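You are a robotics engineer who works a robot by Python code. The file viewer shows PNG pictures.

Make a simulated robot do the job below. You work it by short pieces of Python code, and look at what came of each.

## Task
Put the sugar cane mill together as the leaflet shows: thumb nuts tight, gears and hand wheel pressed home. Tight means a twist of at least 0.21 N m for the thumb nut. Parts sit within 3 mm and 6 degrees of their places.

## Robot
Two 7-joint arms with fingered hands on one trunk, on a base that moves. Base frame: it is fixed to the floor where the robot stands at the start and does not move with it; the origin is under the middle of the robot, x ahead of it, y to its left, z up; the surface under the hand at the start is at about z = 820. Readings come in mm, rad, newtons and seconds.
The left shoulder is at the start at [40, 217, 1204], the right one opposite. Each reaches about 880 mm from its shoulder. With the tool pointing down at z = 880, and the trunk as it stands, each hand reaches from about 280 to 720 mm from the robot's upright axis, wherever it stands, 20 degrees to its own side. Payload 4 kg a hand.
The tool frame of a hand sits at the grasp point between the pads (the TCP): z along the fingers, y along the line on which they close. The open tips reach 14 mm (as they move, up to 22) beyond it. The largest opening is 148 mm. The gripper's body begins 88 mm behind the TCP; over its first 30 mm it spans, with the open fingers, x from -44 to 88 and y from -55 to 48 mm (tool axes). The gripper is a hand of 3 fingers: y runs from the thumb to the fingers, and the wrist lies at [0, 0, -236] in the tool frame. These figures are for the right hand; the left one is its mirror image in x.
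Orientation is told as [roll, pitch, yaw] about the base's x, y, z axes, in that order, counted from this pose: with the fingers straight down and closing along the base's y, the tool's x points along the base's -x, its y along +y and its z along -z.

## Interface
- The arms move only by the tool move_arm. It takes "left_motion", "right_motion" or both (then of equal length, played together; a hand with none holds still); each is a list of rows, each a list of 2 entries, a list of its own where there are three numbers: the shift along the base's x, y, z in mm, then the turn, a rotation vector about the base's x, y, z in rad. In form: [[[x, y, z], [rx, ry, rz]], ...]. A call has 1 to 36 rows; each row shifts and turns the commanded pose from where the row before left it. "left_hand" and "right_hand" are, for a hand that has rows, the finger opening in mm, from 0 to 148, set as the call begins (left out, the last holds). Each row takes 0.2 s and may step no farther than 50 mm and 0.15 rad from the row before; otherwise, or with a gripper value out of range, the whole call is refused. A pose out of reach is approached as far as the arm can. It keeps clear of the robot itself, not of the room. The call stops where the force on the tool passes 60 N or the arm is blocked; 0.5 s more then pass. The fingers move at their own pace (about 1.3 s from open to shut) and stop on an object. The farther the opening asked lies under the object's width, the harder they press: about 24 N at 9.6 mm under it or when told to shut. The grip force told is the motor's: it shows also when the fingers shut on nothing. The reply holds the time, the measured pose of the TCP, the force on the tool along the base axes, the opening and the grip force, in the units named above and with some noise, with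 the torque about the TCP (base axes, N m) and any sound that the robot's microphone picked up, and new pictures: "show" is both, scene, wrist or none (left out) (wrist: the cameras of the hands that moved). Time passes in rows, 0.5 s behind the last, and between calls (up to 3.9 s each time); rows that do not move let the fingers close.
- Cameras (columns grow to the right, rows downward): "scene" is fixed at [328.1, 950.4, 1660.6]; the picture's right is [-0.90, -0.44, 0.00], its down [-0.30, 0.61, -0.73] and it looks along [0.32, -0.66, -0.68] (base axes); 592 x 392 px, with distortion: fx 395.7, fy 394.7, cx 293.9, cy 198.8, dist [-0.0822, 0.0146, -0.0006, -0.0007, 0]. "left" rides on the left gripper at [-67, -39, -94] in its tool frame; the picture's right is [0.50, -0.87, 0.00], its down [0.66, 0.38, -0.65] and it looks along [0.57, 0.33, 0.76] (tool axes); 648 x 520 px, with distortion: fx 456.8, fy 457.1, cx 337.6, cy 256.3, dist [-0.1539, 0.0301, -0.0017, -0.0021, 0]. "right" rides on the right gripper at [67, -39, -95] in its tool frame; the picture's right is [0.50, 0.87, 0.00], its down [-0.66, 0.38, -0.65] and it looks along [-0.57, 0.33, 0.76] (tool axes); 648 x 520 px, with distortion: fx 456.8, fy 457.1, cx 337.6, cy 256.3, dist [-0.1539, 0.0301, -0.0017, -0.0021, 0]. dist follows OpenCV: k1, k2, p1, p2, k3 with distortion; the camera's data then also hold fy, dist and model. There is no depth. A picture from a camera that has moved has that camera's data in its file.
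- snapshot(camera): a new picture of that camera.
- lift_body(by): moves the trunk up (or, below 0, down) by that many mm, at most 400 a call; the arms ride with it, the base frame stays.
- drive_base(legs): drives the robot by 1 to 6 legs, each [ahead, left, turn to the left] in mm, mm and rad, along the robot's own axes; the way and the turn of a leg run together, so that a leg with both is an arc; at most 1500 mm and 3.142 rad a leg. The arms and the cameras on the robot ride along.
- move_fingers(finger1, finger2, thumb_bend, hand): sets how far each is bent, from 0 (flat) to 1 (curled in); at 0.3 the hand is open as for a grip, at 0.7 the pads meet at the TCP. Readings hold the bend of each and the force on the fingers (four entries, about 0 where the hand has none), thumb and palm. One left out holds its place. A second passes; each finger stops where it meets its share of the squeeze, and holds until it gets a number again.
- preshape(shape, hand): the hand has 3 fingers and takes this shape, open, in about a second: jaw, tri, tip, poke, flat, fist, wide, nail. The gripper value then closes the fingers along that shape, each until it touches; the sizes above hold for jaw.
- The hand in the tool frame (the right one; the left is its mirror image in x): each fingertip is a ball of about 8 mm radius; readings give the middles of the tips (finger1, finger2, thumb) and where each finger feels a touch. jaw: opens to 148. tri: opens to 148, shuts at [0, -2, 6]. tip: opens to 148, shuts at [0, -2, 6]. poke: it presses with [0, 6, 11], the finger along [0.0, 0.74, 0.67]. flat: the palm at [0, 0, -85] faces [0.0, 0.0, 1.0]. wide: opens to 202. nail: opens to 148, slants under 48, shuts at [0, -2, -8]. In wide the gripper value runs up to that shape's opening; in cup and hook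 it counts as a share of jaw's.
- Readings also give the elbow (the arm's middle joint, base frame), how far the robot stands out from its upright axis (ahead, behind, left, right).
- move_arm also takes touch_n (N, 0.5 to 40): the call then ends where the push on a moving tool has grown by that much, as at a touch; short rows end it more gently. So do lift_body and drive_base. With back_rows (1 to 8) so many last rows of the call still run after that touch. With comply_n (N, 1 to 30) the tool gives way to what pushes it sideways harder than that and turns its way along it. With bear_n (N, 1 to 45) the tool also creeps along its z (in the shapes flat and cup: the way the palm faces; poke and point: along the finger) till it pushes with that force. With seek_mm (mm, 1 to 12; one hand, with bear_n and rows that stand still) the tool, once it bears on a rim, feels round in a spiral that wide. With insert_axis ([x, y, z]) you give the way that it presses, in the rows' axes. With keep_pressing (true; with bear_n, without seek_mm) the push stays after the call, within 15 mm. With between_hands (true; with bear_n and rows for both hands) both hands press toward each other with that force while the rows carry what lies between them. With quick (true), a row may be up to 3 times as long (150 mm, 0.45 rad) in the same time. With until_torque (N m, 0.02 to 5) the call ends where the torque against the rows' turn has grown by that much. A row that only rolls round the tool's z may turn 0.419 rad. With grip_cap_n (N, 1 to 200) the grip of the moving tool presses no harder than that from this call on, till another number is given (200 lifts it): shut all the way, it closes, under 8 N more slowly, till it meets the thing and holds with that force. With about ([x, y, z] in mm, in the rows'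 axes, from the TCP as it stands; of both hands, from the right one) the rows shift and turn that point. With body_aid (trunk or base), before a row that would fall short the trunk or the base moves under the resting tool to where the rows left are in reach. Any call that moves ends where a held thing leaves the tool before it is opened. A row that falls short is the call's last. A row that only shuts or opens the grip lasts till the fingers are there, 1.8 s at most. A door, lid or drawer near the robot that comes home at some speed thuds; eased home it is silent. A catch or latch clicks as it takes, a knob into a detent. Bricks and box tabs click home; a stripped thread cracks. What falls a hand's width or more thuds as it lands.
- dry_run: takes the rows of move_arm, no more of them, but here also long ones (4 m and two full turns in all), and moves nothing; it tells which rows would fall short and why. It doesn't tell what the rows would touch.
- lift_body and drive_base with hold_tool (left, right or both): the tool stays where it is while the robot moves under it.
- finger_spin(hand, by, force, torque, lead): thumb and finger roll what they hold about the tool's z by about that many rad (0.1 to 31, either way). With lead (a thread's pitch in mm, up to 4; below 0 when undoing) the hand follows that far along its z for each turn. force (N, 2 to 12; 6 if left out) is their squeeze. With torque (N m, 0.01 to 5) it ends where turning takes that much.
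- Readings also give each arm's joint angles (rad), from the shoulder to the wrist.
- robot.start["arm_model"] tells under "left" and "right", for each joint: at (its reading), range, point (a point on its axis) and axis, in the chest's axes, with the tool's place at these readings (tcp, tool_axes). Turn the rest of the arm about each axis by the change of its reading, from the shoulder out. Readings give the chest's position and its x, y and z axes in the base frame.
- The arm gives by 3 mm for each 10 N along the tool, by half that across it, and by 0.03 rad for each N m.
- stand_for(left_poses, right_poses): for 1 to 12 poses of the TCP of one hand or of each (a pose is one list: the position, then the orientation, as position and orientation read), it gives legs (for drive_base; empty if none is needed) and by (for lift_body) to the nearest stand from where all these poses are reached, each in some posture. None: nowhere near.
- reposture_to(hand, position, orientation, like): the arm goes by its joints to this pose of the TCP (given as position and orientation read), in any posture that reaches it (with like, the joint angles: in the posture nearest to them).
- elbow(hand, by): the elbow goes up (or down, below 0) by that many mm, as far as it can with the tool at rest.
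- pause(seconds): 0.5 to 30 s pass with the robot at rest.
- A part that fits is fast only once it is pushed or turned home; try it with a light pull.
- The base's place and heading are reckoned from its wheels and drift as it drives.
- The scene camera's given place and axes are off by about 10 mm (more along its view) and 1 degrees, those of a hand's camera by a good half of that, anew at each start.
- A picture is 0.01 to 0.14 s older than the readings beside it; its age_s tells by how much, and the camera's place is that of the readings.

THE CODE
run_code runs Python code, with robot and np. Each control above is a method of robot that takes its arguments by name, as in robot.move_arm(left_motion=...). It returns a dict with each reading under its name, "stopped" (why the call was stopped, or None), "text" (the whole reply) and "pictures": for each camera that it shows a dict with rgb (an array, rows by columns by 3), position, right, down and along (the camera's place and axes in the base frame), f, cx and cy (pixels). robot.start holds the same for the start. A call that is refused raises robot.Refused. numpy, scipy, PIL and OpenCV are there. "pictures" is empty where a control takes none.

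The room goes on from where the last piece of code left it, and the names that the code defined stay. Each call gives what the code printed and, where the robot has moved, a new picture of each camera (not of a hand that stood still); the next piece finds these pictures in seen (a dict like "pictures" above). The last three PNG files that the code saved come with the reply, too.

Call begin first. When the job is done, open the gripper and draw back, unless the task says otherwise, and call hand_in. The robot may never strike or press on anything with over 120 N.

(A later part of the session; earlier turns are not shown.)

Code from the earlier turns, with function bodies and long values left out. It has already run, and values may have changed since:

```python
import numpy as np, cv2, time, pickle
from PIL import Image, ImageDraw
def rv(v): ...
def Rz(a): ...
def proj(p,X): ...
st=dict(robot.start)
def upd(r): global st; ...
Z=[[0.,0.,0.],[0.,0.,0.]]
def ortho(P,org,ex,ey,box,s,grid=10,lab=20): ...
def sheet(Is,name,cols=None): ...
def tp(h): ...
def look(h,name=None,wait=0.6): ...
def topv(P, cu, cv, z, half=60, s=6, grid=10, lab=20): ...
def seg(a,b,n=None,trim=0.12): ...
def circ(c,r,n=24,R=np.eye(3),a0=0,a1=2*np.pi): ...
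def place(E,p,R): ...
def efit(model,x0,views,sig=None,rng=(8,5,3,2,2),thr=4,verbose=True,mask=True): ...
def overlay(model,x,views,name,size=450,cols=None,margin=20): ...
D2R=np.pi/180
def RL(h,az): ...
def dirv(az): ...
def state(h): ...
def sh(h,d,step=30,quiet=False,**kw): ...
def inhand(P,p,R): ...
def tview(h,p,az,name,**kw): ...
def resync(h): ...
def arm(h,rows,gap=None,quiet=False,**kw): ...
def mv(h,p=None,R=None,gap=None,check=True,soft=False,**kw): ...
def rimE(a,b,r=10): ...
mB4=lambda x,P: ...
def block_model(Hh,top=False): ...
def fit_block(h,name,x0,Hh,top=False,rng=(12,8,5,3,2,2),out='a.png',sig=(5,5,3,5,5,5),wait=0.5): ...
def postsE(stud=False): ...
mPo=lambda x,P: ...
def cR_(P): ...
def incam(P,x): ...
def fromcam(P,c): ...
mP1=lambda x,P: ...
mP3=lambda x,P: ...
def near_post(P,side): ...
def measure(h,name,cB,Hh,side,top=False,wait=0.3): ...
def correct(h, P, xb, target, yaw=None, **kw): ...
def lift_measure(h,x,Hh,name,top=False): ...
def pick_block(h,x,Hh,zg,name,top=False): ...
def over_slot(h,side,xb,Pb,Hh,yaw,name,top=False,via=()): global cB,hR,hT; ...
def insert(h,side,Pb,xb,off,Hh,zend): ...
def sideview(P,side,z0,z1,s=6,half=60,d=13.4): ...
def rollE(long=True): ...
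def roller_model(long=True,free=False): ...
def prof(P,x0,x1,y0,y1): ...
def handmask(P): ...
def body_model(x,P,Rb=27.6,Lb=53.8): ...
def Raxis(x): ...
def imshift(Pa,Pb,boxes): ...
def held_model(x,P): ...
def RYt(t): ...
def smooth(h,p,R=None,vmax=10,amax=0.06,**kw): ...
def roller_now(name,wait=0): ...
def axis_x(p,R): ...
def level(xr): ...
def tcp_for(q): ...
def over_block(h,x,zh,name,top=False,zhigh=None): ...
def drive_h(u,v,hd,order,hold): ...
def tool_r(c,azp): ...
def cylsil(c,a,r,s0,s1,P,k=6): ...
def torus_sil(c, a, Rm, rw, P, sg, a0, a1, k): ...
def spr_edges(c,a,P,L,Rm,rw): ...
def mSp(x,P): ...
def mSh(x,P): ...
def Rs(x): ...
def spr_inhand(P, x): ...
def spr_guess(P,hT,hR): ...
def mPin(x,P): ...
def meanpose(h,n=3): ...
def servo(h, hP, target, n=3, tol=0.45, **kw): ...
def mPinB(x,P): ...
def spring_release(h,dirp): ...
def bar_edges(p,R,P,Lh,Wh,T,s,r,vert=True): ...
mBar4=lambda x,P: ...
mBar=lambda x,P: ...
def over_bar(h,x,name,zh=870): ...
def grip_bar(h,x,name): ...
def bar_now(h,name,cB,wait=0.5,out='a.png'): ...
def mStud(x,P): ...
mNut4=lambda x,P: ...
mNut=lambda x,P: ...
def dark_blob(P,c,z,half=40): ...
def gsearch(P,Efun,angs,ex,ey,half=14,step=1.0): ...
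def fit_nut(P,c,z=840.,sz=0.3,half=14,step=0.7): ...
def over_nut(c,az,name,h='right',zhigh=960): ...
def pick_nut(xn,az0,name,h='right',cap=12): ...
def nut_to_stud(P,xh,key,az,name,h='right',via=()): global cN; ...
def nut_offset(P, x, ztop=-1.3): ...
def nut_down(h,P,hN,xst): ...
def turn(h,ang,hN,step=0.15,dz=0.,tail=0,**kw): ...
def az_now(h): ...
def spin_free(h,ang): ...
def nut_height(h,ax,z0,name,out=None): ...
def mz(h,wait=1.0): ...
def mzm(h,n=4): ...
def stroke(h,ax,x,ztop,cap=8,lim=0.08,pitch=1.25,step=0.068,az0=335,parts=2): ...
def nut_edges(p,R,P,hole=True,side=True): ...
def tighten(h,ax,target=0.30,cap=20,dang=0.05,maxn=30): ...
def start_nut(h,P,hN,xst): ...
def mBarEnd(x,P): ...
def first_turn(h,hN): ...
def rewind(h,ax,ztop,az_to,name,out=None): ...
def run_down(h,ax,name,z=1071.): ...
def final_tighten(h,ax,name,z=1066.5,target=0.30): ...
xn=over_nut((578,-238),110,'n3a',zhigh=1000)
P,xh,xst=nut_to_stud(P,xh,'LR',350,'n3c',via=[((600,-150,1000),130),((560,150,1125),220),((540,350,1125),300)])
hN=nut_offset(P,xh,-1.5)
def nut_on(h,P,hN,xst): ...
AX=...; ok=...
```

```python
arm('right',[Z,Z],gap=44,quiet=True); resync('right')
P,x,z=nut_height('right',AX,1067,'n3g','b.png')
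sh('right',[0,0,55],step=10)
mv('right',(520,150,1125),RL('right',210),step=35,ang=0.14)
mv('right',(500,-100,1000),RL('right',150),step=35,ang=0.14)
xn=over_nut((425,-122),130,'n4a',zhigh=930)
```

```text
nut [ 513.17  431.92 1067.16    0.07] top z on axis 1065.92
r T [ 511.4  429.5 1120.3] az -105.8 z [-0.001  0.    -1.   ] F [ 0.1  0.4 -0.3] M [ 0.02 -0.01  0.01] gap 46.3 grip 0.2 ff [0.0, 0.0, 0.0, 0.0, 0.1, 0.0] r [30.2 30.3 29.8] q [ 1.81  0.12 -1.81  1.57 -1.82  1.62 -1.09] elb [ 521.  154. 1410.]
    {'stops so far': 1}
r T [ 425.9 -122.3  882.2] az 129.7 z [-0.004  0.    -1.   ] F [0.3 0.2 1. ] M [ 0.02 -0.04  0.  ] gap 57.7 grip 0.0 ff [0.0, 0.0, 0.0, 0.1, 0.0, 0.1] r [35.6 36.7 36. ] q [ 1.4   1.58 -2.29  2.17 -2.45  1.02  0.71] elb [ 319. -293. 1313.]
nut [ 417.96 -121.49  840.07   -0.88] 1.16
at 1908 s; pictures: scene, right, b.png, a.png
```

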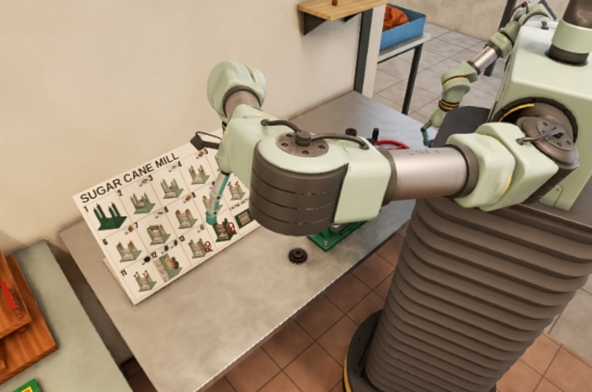

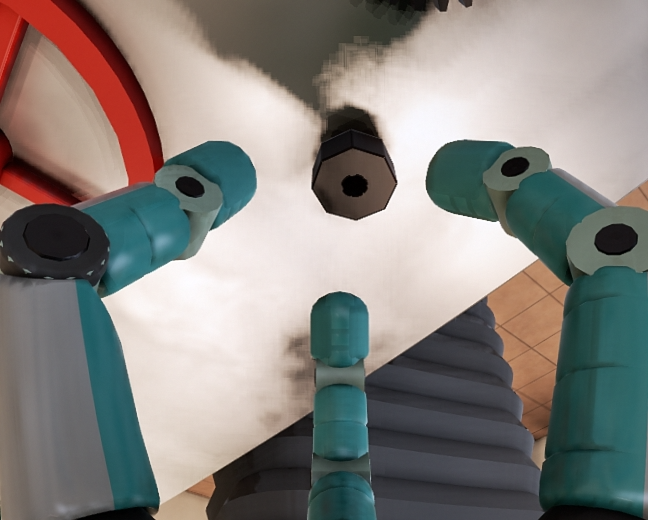

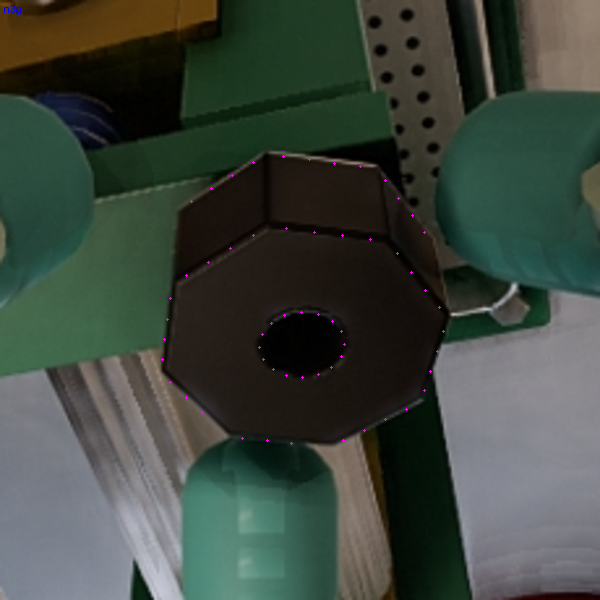

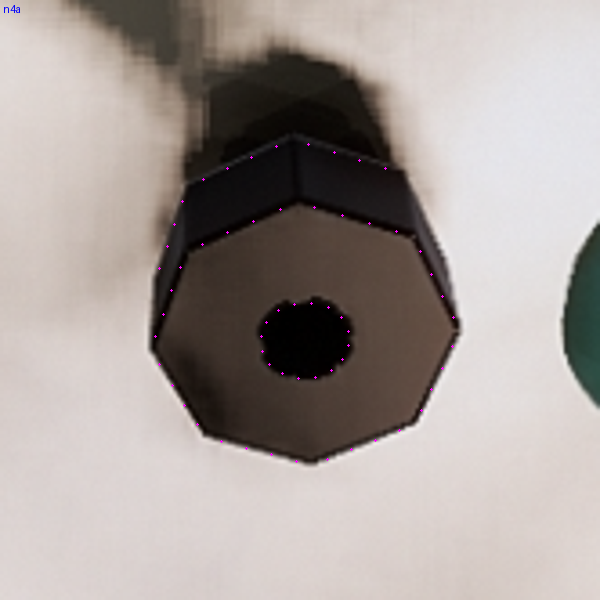

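```python
P,xh=pick_nut(xn,135,'n4b')
P,xh,xst=nut_to_stud(P,xh,'LF',350,'n4c',via=[((450,-110,930),140),((520,-40,1020),170),((520,150,1125),220),((480,350,1125),300)])
hN=nut_offset(P,xh,-1.5); print(hN)
ok=abs(xst[0]-447.4)<3 and abs(xst[1]-431.2)<3 and nut_on('right',P,hN,xst+[-0.8,0.3,0])
if ok:
    AX,ok=first_turn('right',hN); print(AX,ok)
if ok: r,z=run_down('right',AX,'n4e')
```

```text
r T [ 416.3 -120.5  837.7] az 141.7 z [ 0.002  0.001 -1.   ] F [ 0.9 -0.1  1. ] M [ 0.   -0.01  0.02] gap 27.6 grip 12.1 ff [9.8, 9.8, 0.0, 0.0, 10.8, 0.0] r [20.2 21.1 19.5] q [ 1.25  1.49 -2.29  2.1  -2.54  0.88  0.7 ] elb [ 346. -283. 1296.]
    {'left_mean force': [-0.02, 0.04, -0.09], 'right_mean force': [0.06, -0.11, 0.12], 'right_touch': [[13.8, 7.0, 4.7], [-13.9, 7.3, 5.4], [0.1, -14.4, 4.8]], 'stops so far': 1}
r T [ 416.8 -120.7  859.7] az 141.7 z [ 0.003  0.001 -1.   ] F [-0.3 -0.  -0.2] M [-0.03 -0.03 -0.03] gap 27.6 grip 11.9 ff [9.5, 10.1, 0.0, 0.0, 10.9, 0.1] r [20.2 21.1 20.9] q [ 1.28  1.55 -2.25  2.15 -2.51  0.95  0.61] elb [ 328. -290. 1301.]
fit [ 418.13 -120.85  863.12   -1.64   -1.04   -0.86] n [44] med 0.26 sd [0.14 0.1  0.21 0.58 0.4  0.38]
  in tool [ 0.65 -1.17 -3.42] [[17.3, 10.5, 5.2], [-18.2, 10.7, 5.2], [0.3, -20.9, 5.7]] [9.5, 10.1, 0.0, 0.0, 10.9, 0.1]
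r T [ 447.5  432.7 1112.1] az -10.1 z [-0.002 -0.004 -1.   ] F [-0.8  0.1 -1.1] M [-0.03 -0.02 -0.05] gap 26.9 grip 11.6 ff [9.6, 9.3, 0.0, 0.0, 13.0, 0.0] r [20.8 20.6 20.9] q [ 1.84  0.08 -1.8   1.74 -1.81  1.58 -2.53] elb [ 518.  166. 1413.]
nut [ 445.91  431.89 1115.98 -153.39   -1.17    1.14] tcp [ 447.55  432.88 1112.1 ] stud [ 446.99  431.68 1058.  ] 0.81
[-1.109 -0.783 -1.5  ]
err [ 0.93  0.49 -5.65]
nut bottom [ 446.43  429.61 1052.3 ]
r T [ 446.1  431.  1070.8] az -10.1 z [ 0.002 -0.003 -1.   ] F [ 0.9  0.3 -2.3] M [-0.    0.03 -0.02] gap 28.3 grip 11.7 ff [10.1, 9.5, 0.0, 0.1, 13.1, 0.0] r [20.8 20.6 20. ] q [ 1.76  0.06 -1.85  1.75 -1.87  1.52 -2.47] elb [ 522.  173. 1384.]
  axis est [446.79 429.47] z bottom 1052.3
r T [ 447.2  431.2 1068.7] az -145.3 z [-0.004  0.004 -1.   ] F [-1.2 -0.   2.6] M [0.02 0.02 0.03] gap 27.6 grip 11.7 ff [8.8, 10.3, 0.0, 0.1, 13.0, 0.0] r [19.8 20.6 21.3] q [ 1.61  0.1  -1.67  1.75 -2.1   1.77 -0.21] elb [ 526.  160. 1333.]
  axis est [445.69 431.63] z bottom 1050.21
r T [ 446.   430.8 1068.2] az 79.4 z [ 0.007  0.003 -1.   ] F [1.9 1.2 2.2] M [-0.02 -0.03  0.03] gap 27.7 grip 12.3 ff [8.4, 11.3, 0.1, 0.1, 14.6, 0.0] r [19.8 20.6 21.3] q [ 1.4   0.09 -1.41  1.76 -2.49  2.17  1.94] elb [ 523.  163. 1262.]
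  axis est [447.87 431.59] z bottom 1049.71
pull test dz 0.5 Fz -2.64
[446.784 430.897   0.   ] True
  nut [ 446.11  431.85 1072.5    23.73] top z on axis 1071.21
r T [ 446.6  432.3 1068.8] az 76.7 z [-0.009  0.001 -1.   ] F [-1.8  2.4  0.5] M [0.05 0.03 0.05] gap 27.0 grip 8.6 ff [6.2, 7.2, 0.0, 0.1, 6.5, 0.0] r [21.7 20.1 22.1] q [ 1.41  0.09 -1.42  1.75 -2.44  2.13  2.  ] elb [ 524.  162. 1269.]
  turned 269 None None
  nut [ 446.1   431.84 1071.74   26.96] top z on axis 1070.45
r T [ 446.4  432.  1069. ] az 79.7 z [-0.003 -0.003 -1.   ] F [ 0.1 -2.7  1.3] M [-0.01 -0.    0.01] gap 25.2 grip 8.2 ff [8.1, 5.5, 0.0, 0.1, 9.6, 0.0] r [19.9 20.9 20.9] q [ 1.41  0.09 -1.43  1.74 -2.45  2.14  1.94] elb [ 524.  166. 1270.]
  turned 270 None None
  nut [ 446.75  430.07 1068.08   28.81] top z on axis 1068.49
r T [ 445.7  431.6 1067.4] az 81.2 z [-0.005  0.003 -1.   ] F [-0.1  5.6 -0.5] M [0.04 0.04 0.03] gap 27.5 grip 7.9 ff [5.6, 7.5, 0.1, 0.1, 6.2, 0.0] r [19.7 21.1 21. ] q [ 1.47  0.1  -1.48  1.76 -2.35  2.05  1.98] elb [ 530.  161. 1282.]
  turned 270 None None
  nut [ 446.48  430.35 1067.3    28.84] top z on axis 1067.23
r T [ 447.5  433.6 1067.2] az 81.3 z [ 0.    -0.004 -1.   ] F [-2.3  1.6  0.2] M [ 0.01 -0.02  0.03] gap 26.6 grip 7.5 ff [7.9, 6.9, 0.0, 0.1, 6.4, 0.0] r [20.3 18.9 20.8] q [ 1.5   0.09 -1.5   1.74 -2.31  2.02  1.99] elb [ 529.  164. 1285.]
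  turned 270 None None
  nut [ 447.06  431.27 1066.46   30.11] top z on axis 1066.58
r T [ 446.6  429.8 1064.4] az -137.4 z [-0.003  0.002 -1.   ] F [-1.4  2.9  0.2] M [0.09 0.03 0.03] gap 28.3 grip 8.2 ff [4.6, 6.0, 0.0, 0.0, 8.9, 0.1] r [19.6 19.1 22.1] q [ 1.72  0.09 -1.77  1.76 -1.95  1.62 -0.29] elb [ 524.  162. 1355.]
    {'stopped in row 18 (right hand)': 'the torque grew by the amount asked; the commanded pose is now the measured one'}
  turned 130 stopped in row 18 (right hand): the torque grew by the amount asked; the commanded pose is now the measured one None
Mz 0.02 az -137.05996517994996
at 2033 s; pictures: scene, right, a.png
```

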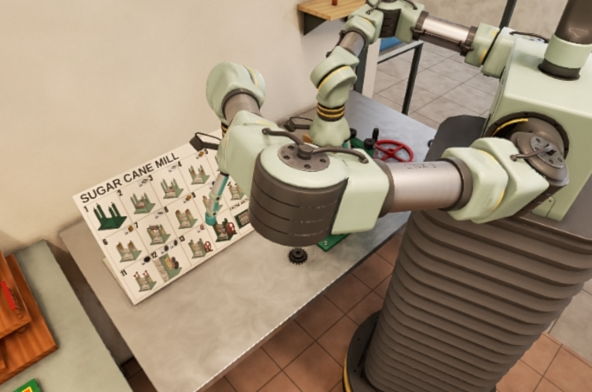

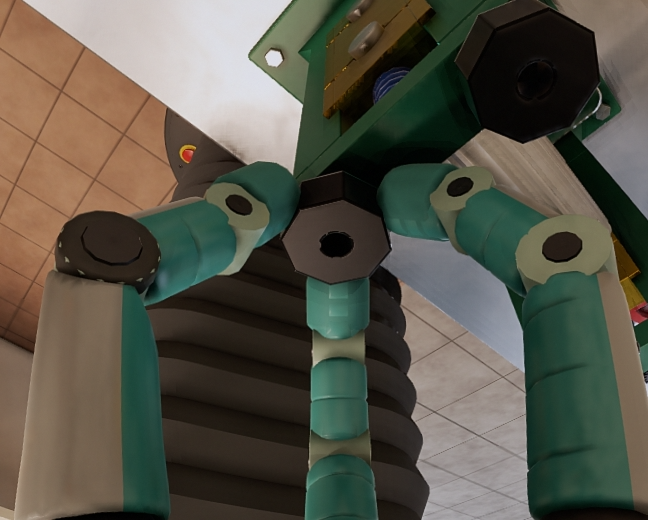

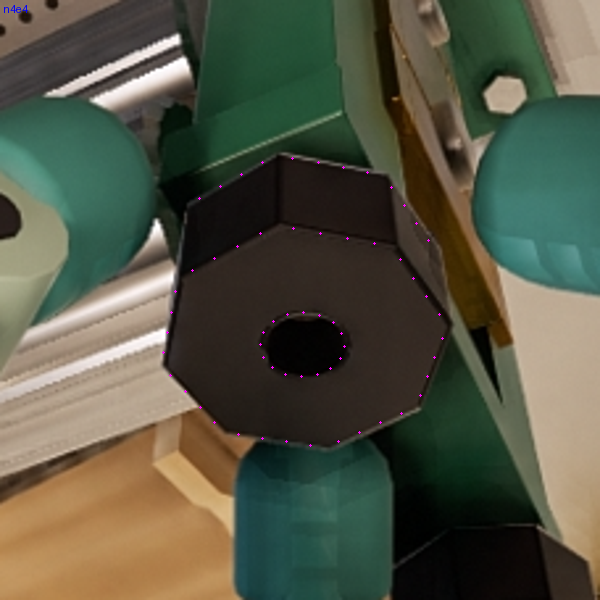

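```python
m=final_tighten('right',AX,'n4f')
```

```text
nut [ 446.21  430.87 1067.34   35.98] top z on axis 1066.69
zero -0.018
r T [ 446.9  429.  1064.9] az -46.8 z [ 0.001  0.    -1.   ] F [-1.3  2.8  0.5] M [ 0.06  0.   -0.01] gap 25.8 grip 19.2 ff [18.3, 15.7, 0.0, 0.0, 18.7, 0.0] r [21.5 20.1 18.7] q [ 1.82  0.06 -1.89  1.76 -1.8   1.46 -1.82] elb [ 513.  171. 1391.]
(np.float64(7.7), 0.14) [0.15 0.12 0.15] [0.3 0.1 1.1] [21.8, 18.1] 20.6  
(np.float64(15.6), 0.17) [0.15 0.19 0.17] [-0.1 -1.7  0.3] [21.0, 17.1] 21.1  
(np.float64(23.8), 0.193) [0.22 0.19 0.17] [ 0.6 -0.9  0.5] [21.5, 17.0] 20.7  
r T [ 446.8  429.7 1065.7] az -70.5 z [ 0.003  0.001 -1.   ] F [-0.4 -0.6  0.1] M [-0.01 -0.03  0.22] gap 26.1 grip 21.9 ff [21.5, 17.3, 0.0, 0.0, 21.1, 0.0] r [22.3 19.9 18.7] q [ 1.79  0.07 -1.85  1.76 -1.85  1.51 -1.41] elb [ 520.  167. 1380.]
(np.float64(4.1), 0.213) [0.18 0.26 0.2 ] [-1.7 -1.7 -0.3] [21.2, 17.8] 21.7  
(np.float64(7.8), 0.23) [0.24 0.24 0.21] [-1.3 -2.2  0. ] [21.6, 16.2] 20.8  
(np.float64(11.8), 0.243) [0.23 0.27 0.23] [-3.5 -0.4  0.5] [22.4, 15.3] 20.5  
(np.float64(15.9), 0.273) [0.27 0.28 0.27] [-2.4 -0.5  0.3] [22.0, 15.4] 20.0  
(np.float64(19.7), 0.277) [0.29 0.26 0.28] [-2.5 -0.8  0. ] [22.3, 15.5] 19.7  
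(np.float64(23.7), 0.313) [0.33 0.32 0.29] [-1.1  2.1  1.2] [23.6, 14.6] 19.9  
mean 0.308 net 0.326
at 2066 s; pictures: scene, right, a.png
```

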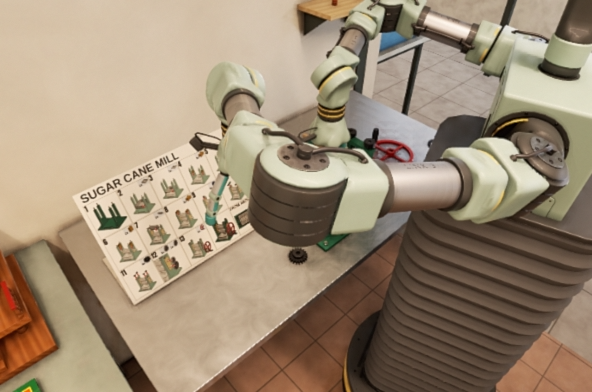

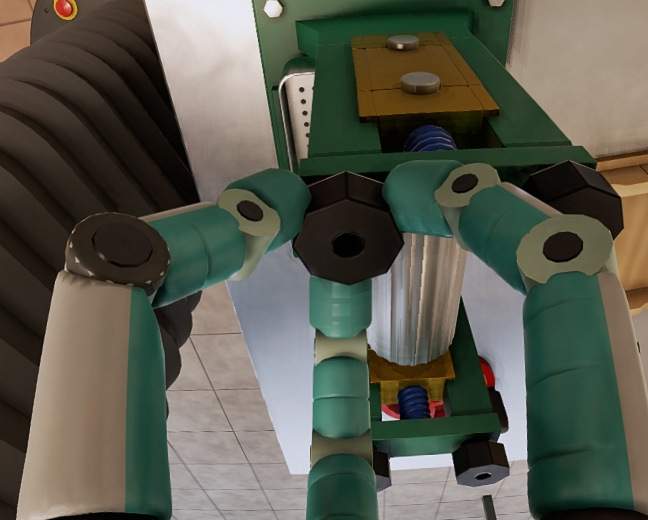

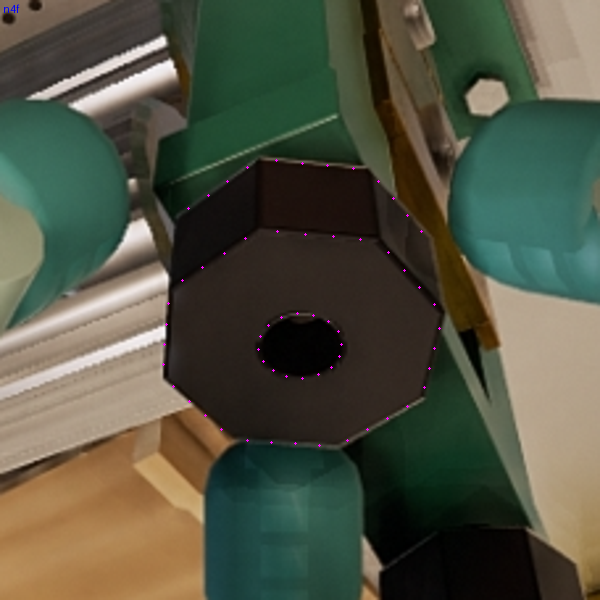

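```python
AXS={'LF':AX.copy(),'LR':np.array([513.0,430.9,0]),'RR':np.array([512.6,261.2,0]),'RF':np.array([446.2,260.9,0])}
def check_nut(key,first=False,h='right'):
    ax=AXS[key]
    if not first:
        mv(h,(ax[0],ax[1],1110),RL(h,255),gap=41,step=35,ang=0.14); mv(h,(ax[0],ax[1],1066),step=5,touch_n=4)
    P,x,z=nut_height(h,ax,1066.7,'chk'+key)
    fl=x[3]+22.5+120; az=fl+45*np.round((az_now(h)-fl)/45)
    mv(h,(ax[0],ax[1],1065.5),RL(h,az),step=3,ang=0.12,check=False); m0=mzm(h,4)
    log=tighten(h,ax,0.255+m0,cap=22,dang=0.035,maxn=12)
    arm(h,[Z,Z],gap=41,quiet=True); resync(h)
    P,x2,z=nut_height(h,ax,1066.7,'chk2'+key); print(key,'zero',round(m0,3),'nut turned by',round((x[3]-x2[3]+22.5)%45-22.5,1),'deg')
    sh(h,[0,0,45],step=10,quiet=True)
arm('right',[Z,Z],gap=41,quiet=True); resync('right')
check_nut('LF',True); check_nut('LR'); check_nut('RR'); check_nut('RF')
```

```text
nut [ 447.1   431.62 1066.52   43.68] top z on axis 1065.56
r T [ 445.7  429.7 1065.4] az -83.8 z [ 0.006  0.005 -1.   ] F [-0.   0.6 -0.3] M [-0.01  0.01  0.02] gap 24.3 grip 15.7 ff [14.5, 13.5, 0.1, 0.0, 15.3, 0.1] r [21.7 20.5 20.5] q [ 1.78  0.07 -1.84  1.76 -1.87  1.52 -1.18] elb [ 521.  168. 1377.]
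(np.float64(1.8), 0.037) [0.04 0.03 0.04] [ 0.4 -0.9  0.7] [19.6, 18.6] 21.6  
(np.float64(3.9), 0.123) [0.11 0.12 0.14] [-0.1  0.2  0. ] [19.0, 18.7] 23.3  
(np.float64(5.7), 0.237) [0.22 0.27 0.22] [-2.  -2.  -0.5] [18.8, 20.0] 23.3  
(np.float64(7.6), 0.307) [0.28 0.33 0.31] [-1.4 -2.3  0.4] [20.2, 19.4] 23.6  
  nut [ 447.83  430.46 1067.5    -1.55] top z on axis 1068.01
LF zero 0.005 nut turned by 0.2 deg
  nut [ 513.58  430.06 1067.65    0.54] top z on axis 1068.51
r T [ 513.5  430.6 1064.3] az -126.7 z [-0.001 -0.002 -1.   ] F [-2.7  0.4 -0.6] M [ 0.03 -0.02  0.01] gap 27.1 grip 22.0 ff [17.7, 18.5, 0.0, 0.0, 20.6, 0.0] r [20.  20.1 19.2] q [ 1.74  0.11 -1.84  1.56 -1.86  1.58 -0.69] elb [ 527.  156. 1364.]
(np.float64(1.8), 0.08) [0.05 0.06 0.13] [-3.1  0.   0.4] [18.4, 18.1] 21.8  
(np.float64(3.9), 0.147) [0.12 0.18 0.14] [-3.8 -0.5 -1.4] [18.2, 18.5] 22.4  
(np.float64(5.7), 0.237) [0.26 0.22 0.23] [-3.3  0.9 -1. ] [17.5, 19.0] 22.8  
(np.float64(7.6), 0.297) [0.3  0.28 0.31] [-3.2 -0.9 -1.2] [17.3, 18.7] 23.2  
  nut [ 513.44  430.9  1067.16   -0.66] top z on axis 1066.76
LR zero 0.003 nut turned by 1.2 deg
  nut [ 513.34  261.13 1067.01   35.13] top z on axis 1066.85
r T [ 511.7  261.8 1065.3] az -92.4 z [ 0.006 -0.    -1.   ] F [-1.6 -1.  -0.6] M [-0.01 -0.   -0.02] gap 26.0 grip 15.3 ff [11.9, 13.2, 0.0, 0.1, 14.0, 0.0] r [20.9 19.8 20.3] q [ 1.84  0.55 -1.95  2.07 -1.92  1.5  -1.2 ] elb [ 539.   -9. 1388.]
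(np.float64(1.8), 0.087) [0.08 0.09 0.09] [-2.2 -1.9  0.7] [16.8, 18.5] 20.5  
(np.float64(3.7), 0.18) [0.16 0.17 0.21] [-0.5 -2.3 -0.5] [17.7, 20.1] 22.0  
(np.float64(5.5), 0.26) [0.24 0.27 0.27] [-2.1 -3.4  0.9] [17.3, 20.7] 22.2  
  nut [ 511.82  261.34 1066.88   34.91] top z on axis 1066.84
RR zero 0.003 nut turned by 0.2 deg
  nut [ 445.7   261.33 1066.15   30.31] top z on axis 1065.78
r T [ 446.3  260.2 1064. ] az -97.2 z [-0.004  0.    -1.   ] F [0.5 0.2 0.3] M [-0.01  0.04 -0.01] gap 25.6 grip 15.2 ff [12.6, 13.0, 0.1, 0.0, 14.3, 0.1] r [21.9 20.  20. ] q [ 1.82  0.51 -1.9   2.26 -1.98  1.52 -0.87] elb [ 541.    9. 1382.]
(np.float64(1.8), 0.04) [0.05 0.03 0.04] [-2.3  0.7  0. ] [17.7, 18.3] 22.3  
(np.float64(3.8), 0.11) [0.08 0.15 0.1 ] [-2.7 -2.2 -0.9] [18.3, 18.4] 22.9  
(np.float64(5.6), 0.23) [0.25 0.19 0.25] [-1.6 -2.3  0.1] [17.9, 19.5] 24.3  
(np.float64(7.6), 0.34) [0.35 0.34 0.33] [-4.2 -1.8  1. ] [17.0, 21.0] 25.2  
  nut [ 446.88  260.4  1067.41   28.35] top z on axis 1067.79
RF zero 0.0 nut turned by 2.0 deg
at 2143 s; pictures: scene, right
```

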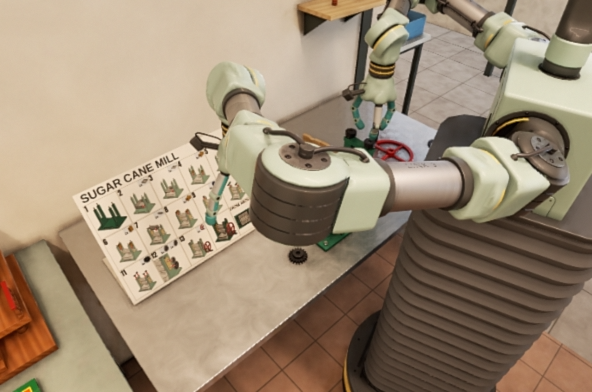

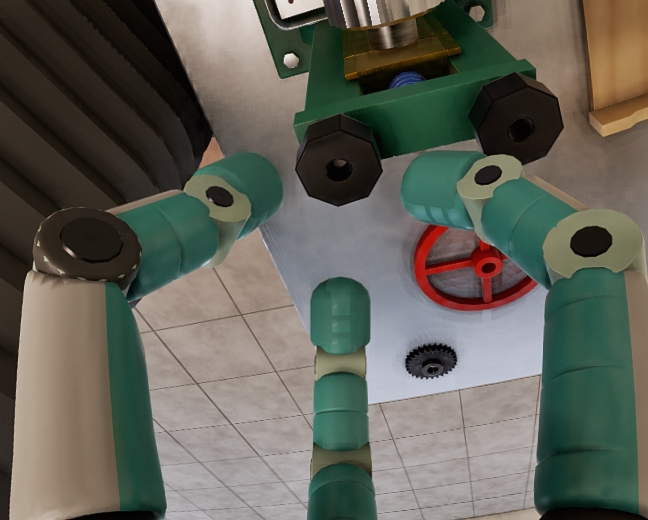

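```python
mv('right',(520,100,1110),RL('right',170),gap=70,step=35,ang=0.14)
mv('right',(490,-190,1000),RL('right',130),step=35,ang=0.14)
Pg1=tview('right',(470,-210,900),130,'gL0',step=25)
mv('left',(430,560,1000),RL('left',-110),gap=70,step=30,ang=0.14)
Pg2=tview('left',(436,535,900),-110,'gS0',step=25)
sheet([topv(Pg1,470,-210,830,50,6),topv(Pg2,440,530,830,50,6)],'a.png')
```

```text
r T [ 469.4 -210.   900.3] az 130.0 z [-0.001 -0.001 -1.   ] F [ 0.3 -0.4  0.4] M [-0.    0.01  0.  ] gap 69.5 grip 0.1 ff [0.1, 0.0, 0.0, 0.1, 0.0, 0.0] r [43.1 42.4 43. ] q [ 1.51  1.73 -2.21  1.92 -2.13  1.07  0.16] elb [ 274. -310. 1313.]
l T [434.3 535.7 903.1] az -109.9 z [ 0.001  0.004 -1.   ] F [-0.7 -0.6  0.1] M [ 0.02 -0.   -0.03] gap 69.6 grip 0.0 ff [0.0, 0.0, 0.1, 0.0, 0.0, 0.0] r [42.5 42.9 42.9] q [ 1.31  0.62 -1.82  1.83 -2.33  1.48  0.7 ] elb [ 255.  730. 1236.]
at 2155 s; pictures: scene, right, left, a.png
```

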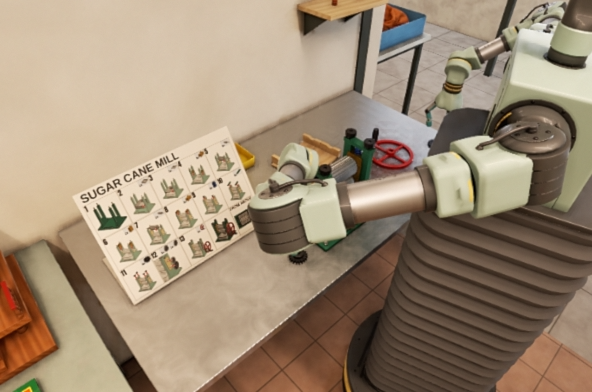

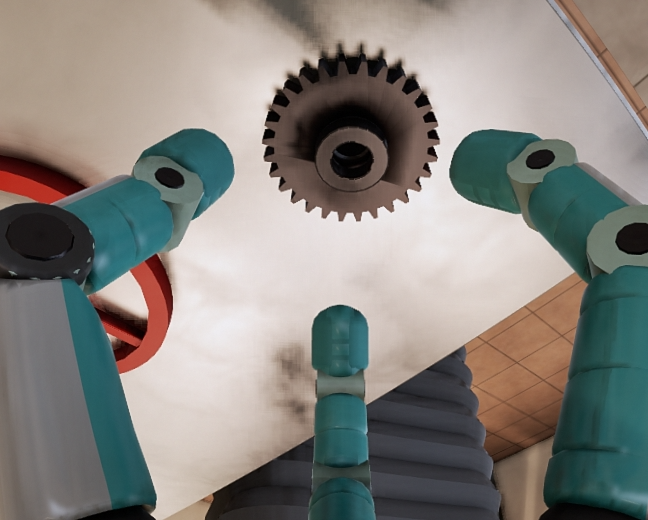

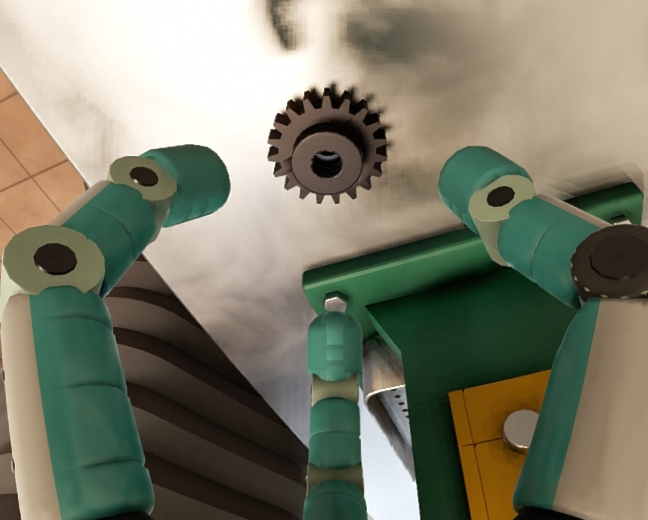

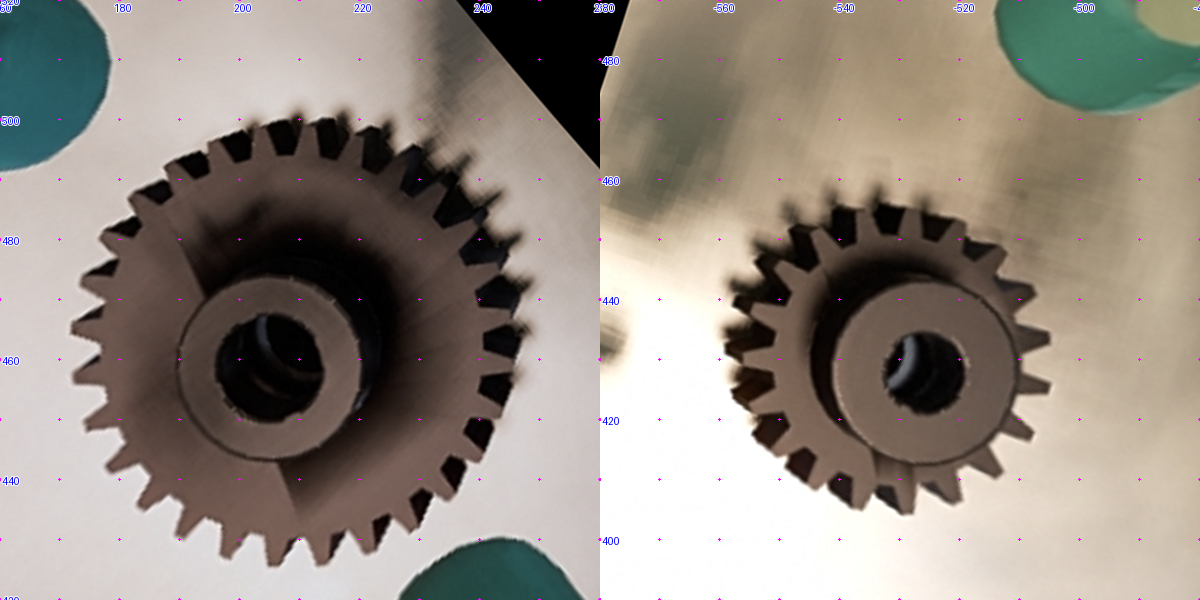

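```python
def ring_profile(P,c,R,r,n=720):
    t=np.arange(n)*2*np.pi/n; X=np.array(c)+r*(np.cos(t)[:,None]*R[:,0]+np.sin(t)[:,None]*R[:,1])
    uv=proj(P,X).astype(np.float32); g=cv2.cvtColor(P['rgb'],cv2.COLOR_RGB2GRAY).astype(np.float32)
    return t,cv2.remap(g,uv[None,:,0],uv[None,:,1],cv2.INTER_LINEAR)[0]
for P,c,r in[(Pg1,(463,-209,830),34.5),(Pg2,(430.3,531,830),23.3)]:
    t,g=ring_profile(P,c,np.eye(3),r); F=np.abs(np.fft.rfft(np.abs(np.diff(np.r_[g,g[0]])))); G=np.abs(np.fft.rfft(g)); print(np.argsort(-G[8:60])[:5]+8,np.argsort(-F[8:80])[:5]+8)
Is=[]
for P,c in[(Pg1,(463,-209,820)),(Pg2,(430.3,531,820))]:
    c=np.array(c,float); w=P['position']-c; w[2]=0; print(np.linalg.norm(w),P['position'][2]); w/=np.linalg.norm(w)
    Is.append(ortho(P,c+[0,0,10],np.cross([0,0,1],w),-w,(-42,-48,42,42),7,grid=5,lab=10))
sheet(Is,'a.png')
```

```text
[27 25 28 29 53] [57 56 26 52 55]
[18 20 21 15 19] [38 39 56 36 55]
88.59358531531254 1001.0772631244195
92.69197100732852 1004.7395611279089
at 2155 s; pictures: a.png
```

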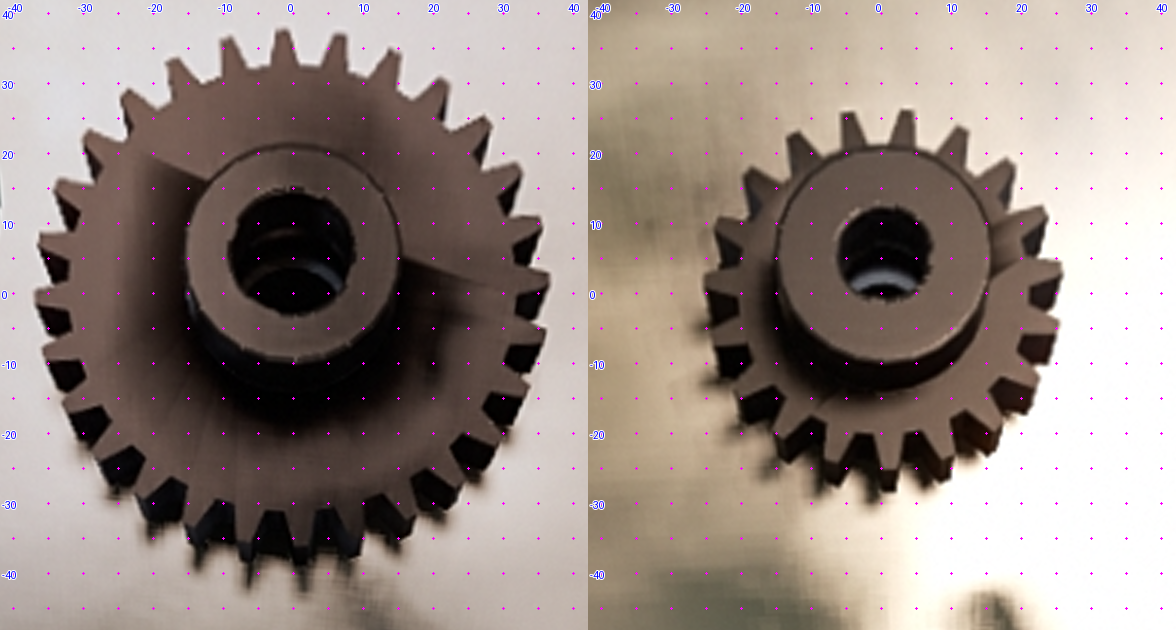

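```python
GD={'L':dict(N=28,Rt=37.0,Rr=31.9,wt=1.0,wr=2.4,Rh=14.4,Hh=10.,Rb=8.3),'S':dict(N=19,Rt=25.7,Rr=20.6,wt=1.0,wr=2.4,Rh=14.4,Hh=10.,Rb=6.3)}
def gear_local(N,Rt,Rr,wt,wr,Rh,Hh,Rb,hub=True):
    E=[]
    for k in range(N):
        e=dirv(360*k/N); n=dirv(360*k/N+90)
        for s in(1,-1): E.append(seg(Rt*e+s*wt*n,Rr*e+s*wr*n,2,0.3))
        E.append(seg(Rt*e-wt*n,Rt*e+wt*n,1,0.5))
    if hub: E+=[circ([0,0,Hh],Rh,36),circ([0,0,Hh],Rb,24)]
    return np.vstack(E)
def fit_gear0(P,k,c,z=830.):
    d=GD[k]; E0=gear_local(**d)
    s,dd,a=gsearch(P,lambda a:place(E0,np.array([c[0],c[1],z]),Rz(a*D2R)),np.arange(0,360/d['N'],1.5),[1,0,0],[0,1,0],4,0.5)
    return np.array([c[0]+dd[0],c[1]+dd[1],z,a])
Is=[]; XG={}
for k,P,c in[('L',Pg1,(463,-209)),('S',Pg2,(430.3,531))]:
    x=fit_gear0(P,k,c); d=GD[k]
    m=lambda y,P: place(gear_local(d['N'],y[3],y[3]-5.1,y[4],y[5],y[6],y[7],y[8]),np.array([y[0],y[1],830.]),Rz(y[2]*D2R))
    y=efit(m,[x[0],x[1],x[3],d['Rt'],1.0,2.4,14.4,10,d['Rb']],[P],sig=(2,2,2,1,.5,.5,1,2,1),rng=(3,2,2),mask=False)
    d.update(Rt=y[3],Rr=y[3]-5.1,wt=y[4],wr=y[5],Rh=y[6],Hh=y[7],Rb=y[8]); XG[k]=np.array([y[0],y[1],830.,y[2]]); Is+=overlay(m,y,[P],None,600,margin=10)
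sheet(Is,'a.png')
```

```text
fit [ 462.2  -208.61    8.13   36.87    1.03    2.18   14.3     9.25    8.56] n [194] med 0.24 sd [0.03 0.03 0.04 0.05 0.06 0.06 0.04 0.11 0.05]
fit [429.8  530.42  13.31  25.74   1.1    2.14  14.59   9.1    6.42] n [153] med 0.25 sd [0.03 0.04 0.07 0.06 0.08 0.08 0.05 0.12 0.05]
at 2155 s; pictures: a.png
```

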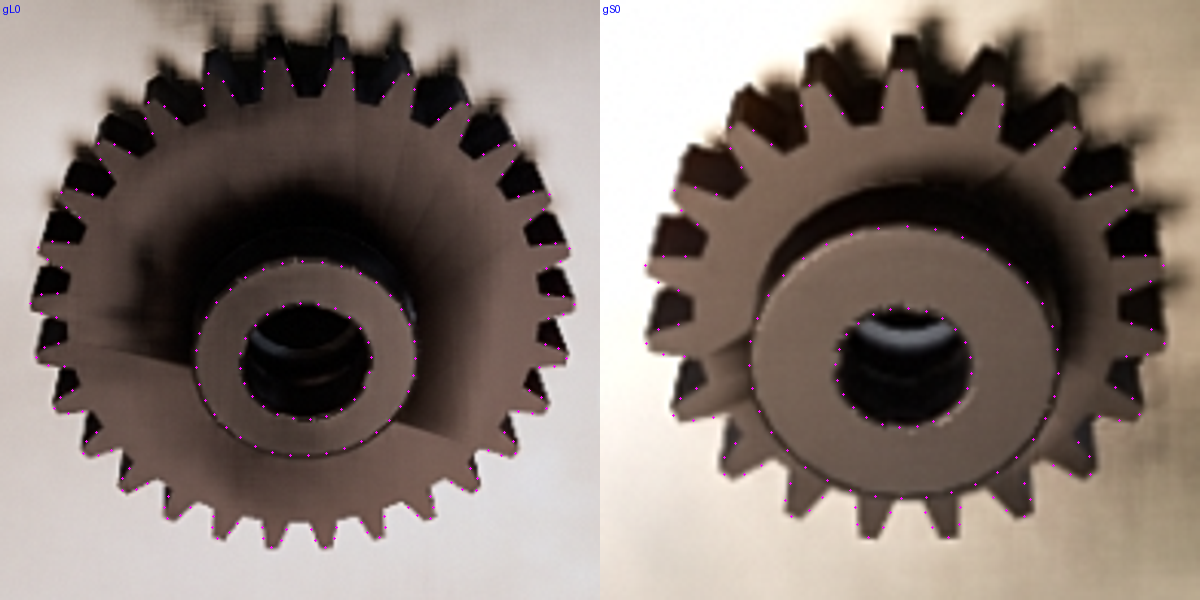

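```python
GE={k:gear_local(**GD[k]) for k in GD}
def gear_fit(k,P,p,R,sig=(2,2,2,3,3,3),rng=(4,3,2,2),mask=True,out='a.png',search=False):
    # pose refined about (p,R): shifts in table axes, turns in gear axes
    if search:
        s,dd,a=gsearch(P,lambda a:place(GE[k],p,R@Rz(a*D2R)),np.arange(-180/GD[k]['N'],180/GD[k]['N'],1.0),R[:,0],R[:,1],4,0.5); p=p+dd; R=R@Rz(a*D2R)
    m=lambda y,P: place(GE[k],p+np.array(y[:3]),R@rv(np.array(y[3:])*D2R))
    y=efit(m,np.zeros(6),[P],sig=sig,rng=rng,mask=mask)
    if out: overlay(m,y,[P],out,700,margin=30)
    return p+y[:3],R@rv(y[3:]*D2R)
def show_inhand(h,P,p,R):
    hT,hR=inhand(P,p,R); print('  in tool',hT.round(2),'axis',hR[:,2].round(3),st[h+'_fingertips'],st[h+'_finger forces']); return hT,hR
def grip_hub(h,k,xg,az,name,cap=20):
    mv(h,(xg[0],xg[1],868),RL(h,az),gap=36,step=15,ang=0.14); P=look(h,name+'a',0.6)
    p,R=gear_fit(k,P,np.array(xg[:3]),Rz(xg[3]*D2R),sig=(3,3,0.3,.1,.1,3),out=None,search=True); print(p)
    mv(h,(p[0],p[1],856),step=4); p0,R0=meanpose(h,2); sh(h,[0.7*(p[0]-p0[0]),0.7*(p[1]-p0[1]),-1],step=1,quiet=True)
    r=sh(h,[0,0,-16],step=1,touch_n=3)
    if tp(h)[2]>846.5: raise RuntimeError('high touch')
    arm(h,[Z]*6,gap=0,grip_cap_n=cap,bear_n=4); upd(robot.pause(seconds=0.5)); resync(h); state(h)
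    P=look(h,name+'b',0); p,R=gear_fit(k,P,p,R,sig=(3,3,0.5,.5,.5,3),out='b.png',search=True); hT,hR=show_inhand(h,P,p,R)
    sh(h,[0,0,14],step=3)
    P=look(h,name+'c',0.6); p,R=gear_fit(k,P,P['tp']+P['tR']@hT,P['tR']@hR); hT,hR=show_inhand(h,P,p,R); return P,hT,hR
P,hT,hR=grip_hub('right','L',XG['L'],210,'gL1')
```

```text
fit [-0.18 -0.36 -0.04  0.02 -0.1   0.35] n [146] med 0.27 sd [0.08 0.05 0.15 0.09 0.08 0.04]
[ 462.376 -207.905  829.964]
r T [ 463.3 -207.7  844.9] az -150.1 z [-0.003  0.007 -1.   ] F [-1.2 -0.2  0. ] M [ 0.01 -0.01  0.01] gap 36.8 grip 0.1 ff [0.0, 0.0, 0.1, 0.0, 0.0, 0.0] r [25.  27.1 24.9] q [ 1.24  1.58 -2.19  1.81 -2.07  0.76 -1.05] elb [ 321. -297. 1309.]
    {'stops so far': 1, 'stopped in row 13 (right hand)': "the force on the tool changed by as much as was asked; the commanded pose now lies on the row's line, as far along as the tool got"}
r t 2166.8 p [ 349.4 -368.   845. ] o [-0.007 -0.003  2.75 ] F [0.5 1.3 2.2] T [ 0.03 -0.01  0.02] gap 25.2 g 19.9 stop: None
    {'left_mean force': [0.04, 0.28, -0.19], 'right_mean force': [0.06, 0.17, 4.46], 'right_touch': [[12.9, 8.0, 5.1], [-13.5, 7.8, 5.1], [0.0, -12.8, 6.0]], "right joints allow a turn about the tool's z of": [4.014, -1.92], 'stops so far': 1}
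r T [ 463.  -207.9  845. ] az -149.8 z [-0.002  0.006 -1.   ] F [-0.2  0.2  1.4] M [0.05 0.02 0.09] gap 25.2 grip 19.7 ff [16.6, 19.6, 0.1, 0.0, 20.5, 0.1] r [18.2 20.6 17.5] q [ 1.23  1.58 -2.19  1.8  -2.07  0.75 -1.05] elb [ 320. -296. 1310.]
fit [ 0.05 -0.24  0.38 -0.   -0.02 -0.19] n [110] med 0.26 sd [0.09 0.06 0.14 0.13 0.13 0.06]
  in tool [-0.93  0.93 14.65] axis [-0.004 -0.005 -1.   ] [[15.5, 9.5, 5.2], [-18.2, 9.7, 5.0], [0.4, -17.5, 5.2]] [16.6, 19.6, 0.1, 0.0, 20.5, 0.1]
r T [ 462.8 -207.1  858. ] az -149.9 z [-0.004  0.005 -1.   ] F [ 0.3 -0.1 -2.8] M [0.01 0.01 0.04] gap 21.5 grip 20.0 ff [14.6, 16.4, 0.1, 0.0, 13.9, 0.0] r [15.  17.7 13.6] q [ 1.25  1.61 -2.15  1.84 -2.09  0.82 -1.08] elb [ 311. -298. 1312.]
    {'right_touch': [[10.9, 7.7, 11.7], [-15.7, 4.7, 13.0], [-5.2, -14.1, 11.9]], 'stops so far': 1}
fit [ 0.49  0.76  1.42  0.28 -0.39  0.22] n [38] med 0.44 sd [0.19 0.13 0.29 0.22 0.31 0.13]
  in tool [-0.45  0.16 13.23] axis [-0.01  0.   -1.  ] [[13.7, 6.1, 3.9], [-15.6, 8.4, 5.2], [0.4, -13.6, 4.8]] [14.6, 16.4, 0.1, 0.0, 14.0, 0.1]
at 2170 s; pictures: scene, right, b.png, a.png
```

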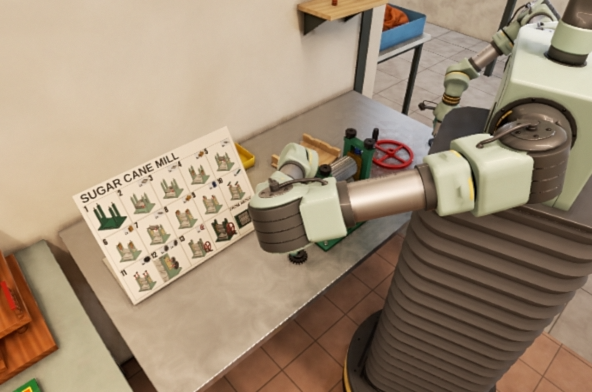

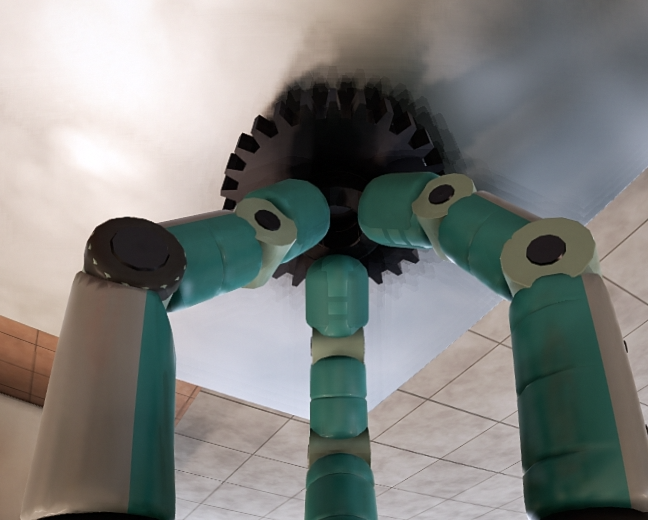

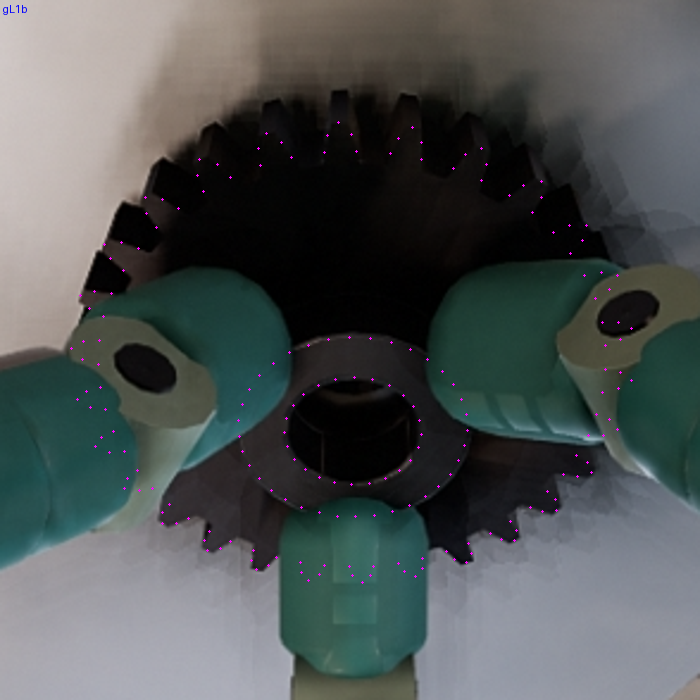

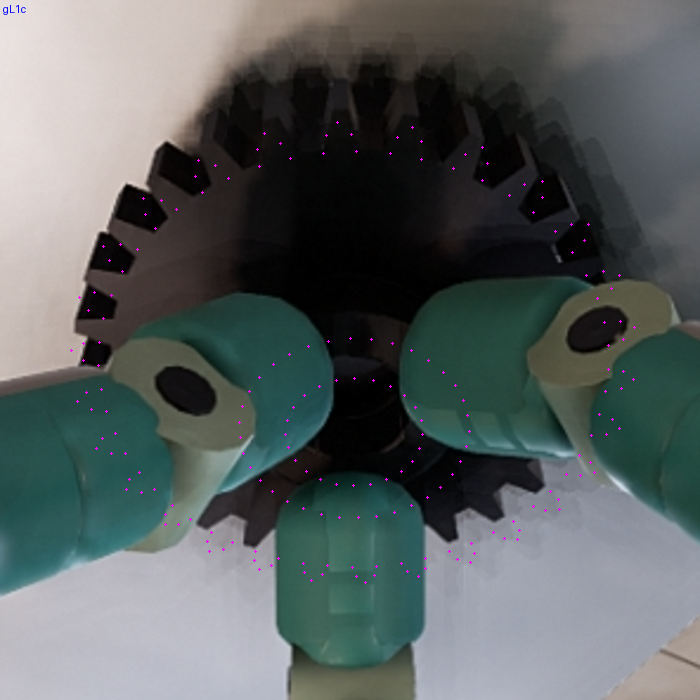

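```python
r=sh('right',[0,0,-12],step=1,touch_n=3.5)
arm('right',[Z,Z,Z],gap=44,quiet=True); resync('right'); state('right')
sh('right',[0,0,45],step=8)
r=upd(robot.preshape(shape='nail',hand='right')); print(r['right_fingertips'],r['right_finger_gap'],r['right_bend'])
Ps=[]
for g in (60,46,36,26):
    arm('right',[Z,Z],gap=g,quiet=True); P=look('right','nail%d'%g,0.5); print(g,st['right_finger_gap'],st['right_fingertips'],st['right_bend']); Ps.append(Image.fromarray(P['rgb']))
sheet([Ps[1],Ps[3]],'a.png')
```

```text
r T [ 463.3 -207.6  849.3] az -149.9 z [-0.001  0.006 -1.   ] F [-0.5  0.3 -0.2] M [-0.05 -0.02  0.  ] gap 21.4 grip 19.1 ff [15.8, 16.7, 0.0, 0.0, 14.4, 0.1] r [15.  17.7 13.6] q [ 1.23  1.59 -2.17  1.82 -2.08  0.78 -1.06] elb [ 316. -295. 1311.]
    {'right_touch': [[10.3, 7.1, 12.3], [-16.8, 3.4, 13.0], [-4.0, -15.2, 12.7]], 'stops so far': 1, 'stopped in row 11 (right hand)': "the force on the tool changed by as much as was asked; the commanded pose now lies on the row's line, as far along as the tool got"}
r T [ 462.8 -207.6  849.2] az -149.8 z [-0.003  0.007 -1.   ] F [-0.5 -0.  -1.1] M [-0.   -0.02  0.  ] gap 43.5 grip 0.1 ff [0.0, 0.0, 0.0, 0.0, 0.0, 0.1] r [30.5 29.9 30.6] q [ 1.23  1.59 -2.17  1.82 -2.08  0.78 -1.06] elb [ 317. -297. 1312.]
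r T [ 461.8 -207.8  894.6] az -149.8 z [-0.002  0.007 -1.   ] F [-0.8  0.6 -0.2] M [0.03 0.03 0.01] gap 43.5 grip 0.0 ff [0.0, 0.0, 0.0, 0.0, 0.0, 0.0] r [30.5 29.9 30.6] q [ 1.27  1.7  -2.05  1.92 -2.1   0.97 -1.18] elb [ 284. -307. 1322.]
    {'stops so far': 1}
[[69.9, 39.9, 5.0], [-70.1, 39.7, 4.9], [0.2, -81.0, 6.1]] 138.0 [0.31, 0.31, 0.33]
60 59.4 [[31.6, 19.7, 0.3], [-32.9, 18.8, -1.6], [-0.2, -36.8, -1.7]] [0.56, 0.56, 0.46]
46 47.6 [[27.3, 15.3, -8.7], [-26.7, 15.1, -8.1], [0.3, -30.7, -7.6]] [0.61, 0.62, 0.5]
36 35.3 [[21.4, 12.7, -9.0], [-21.6, 13.0, -9.1], [-0.2, -25.8, -9.2]] [0.65, 0.65, 0.53]
26 24.4 [[18.2, 10.0, -8.6], [-18.1, 10.0, -8.2], [-0.5, -20.9, -7.3]] [0.69, 0.69, 0.56]
at 2184 s; pictures: scene, right, a.png
```

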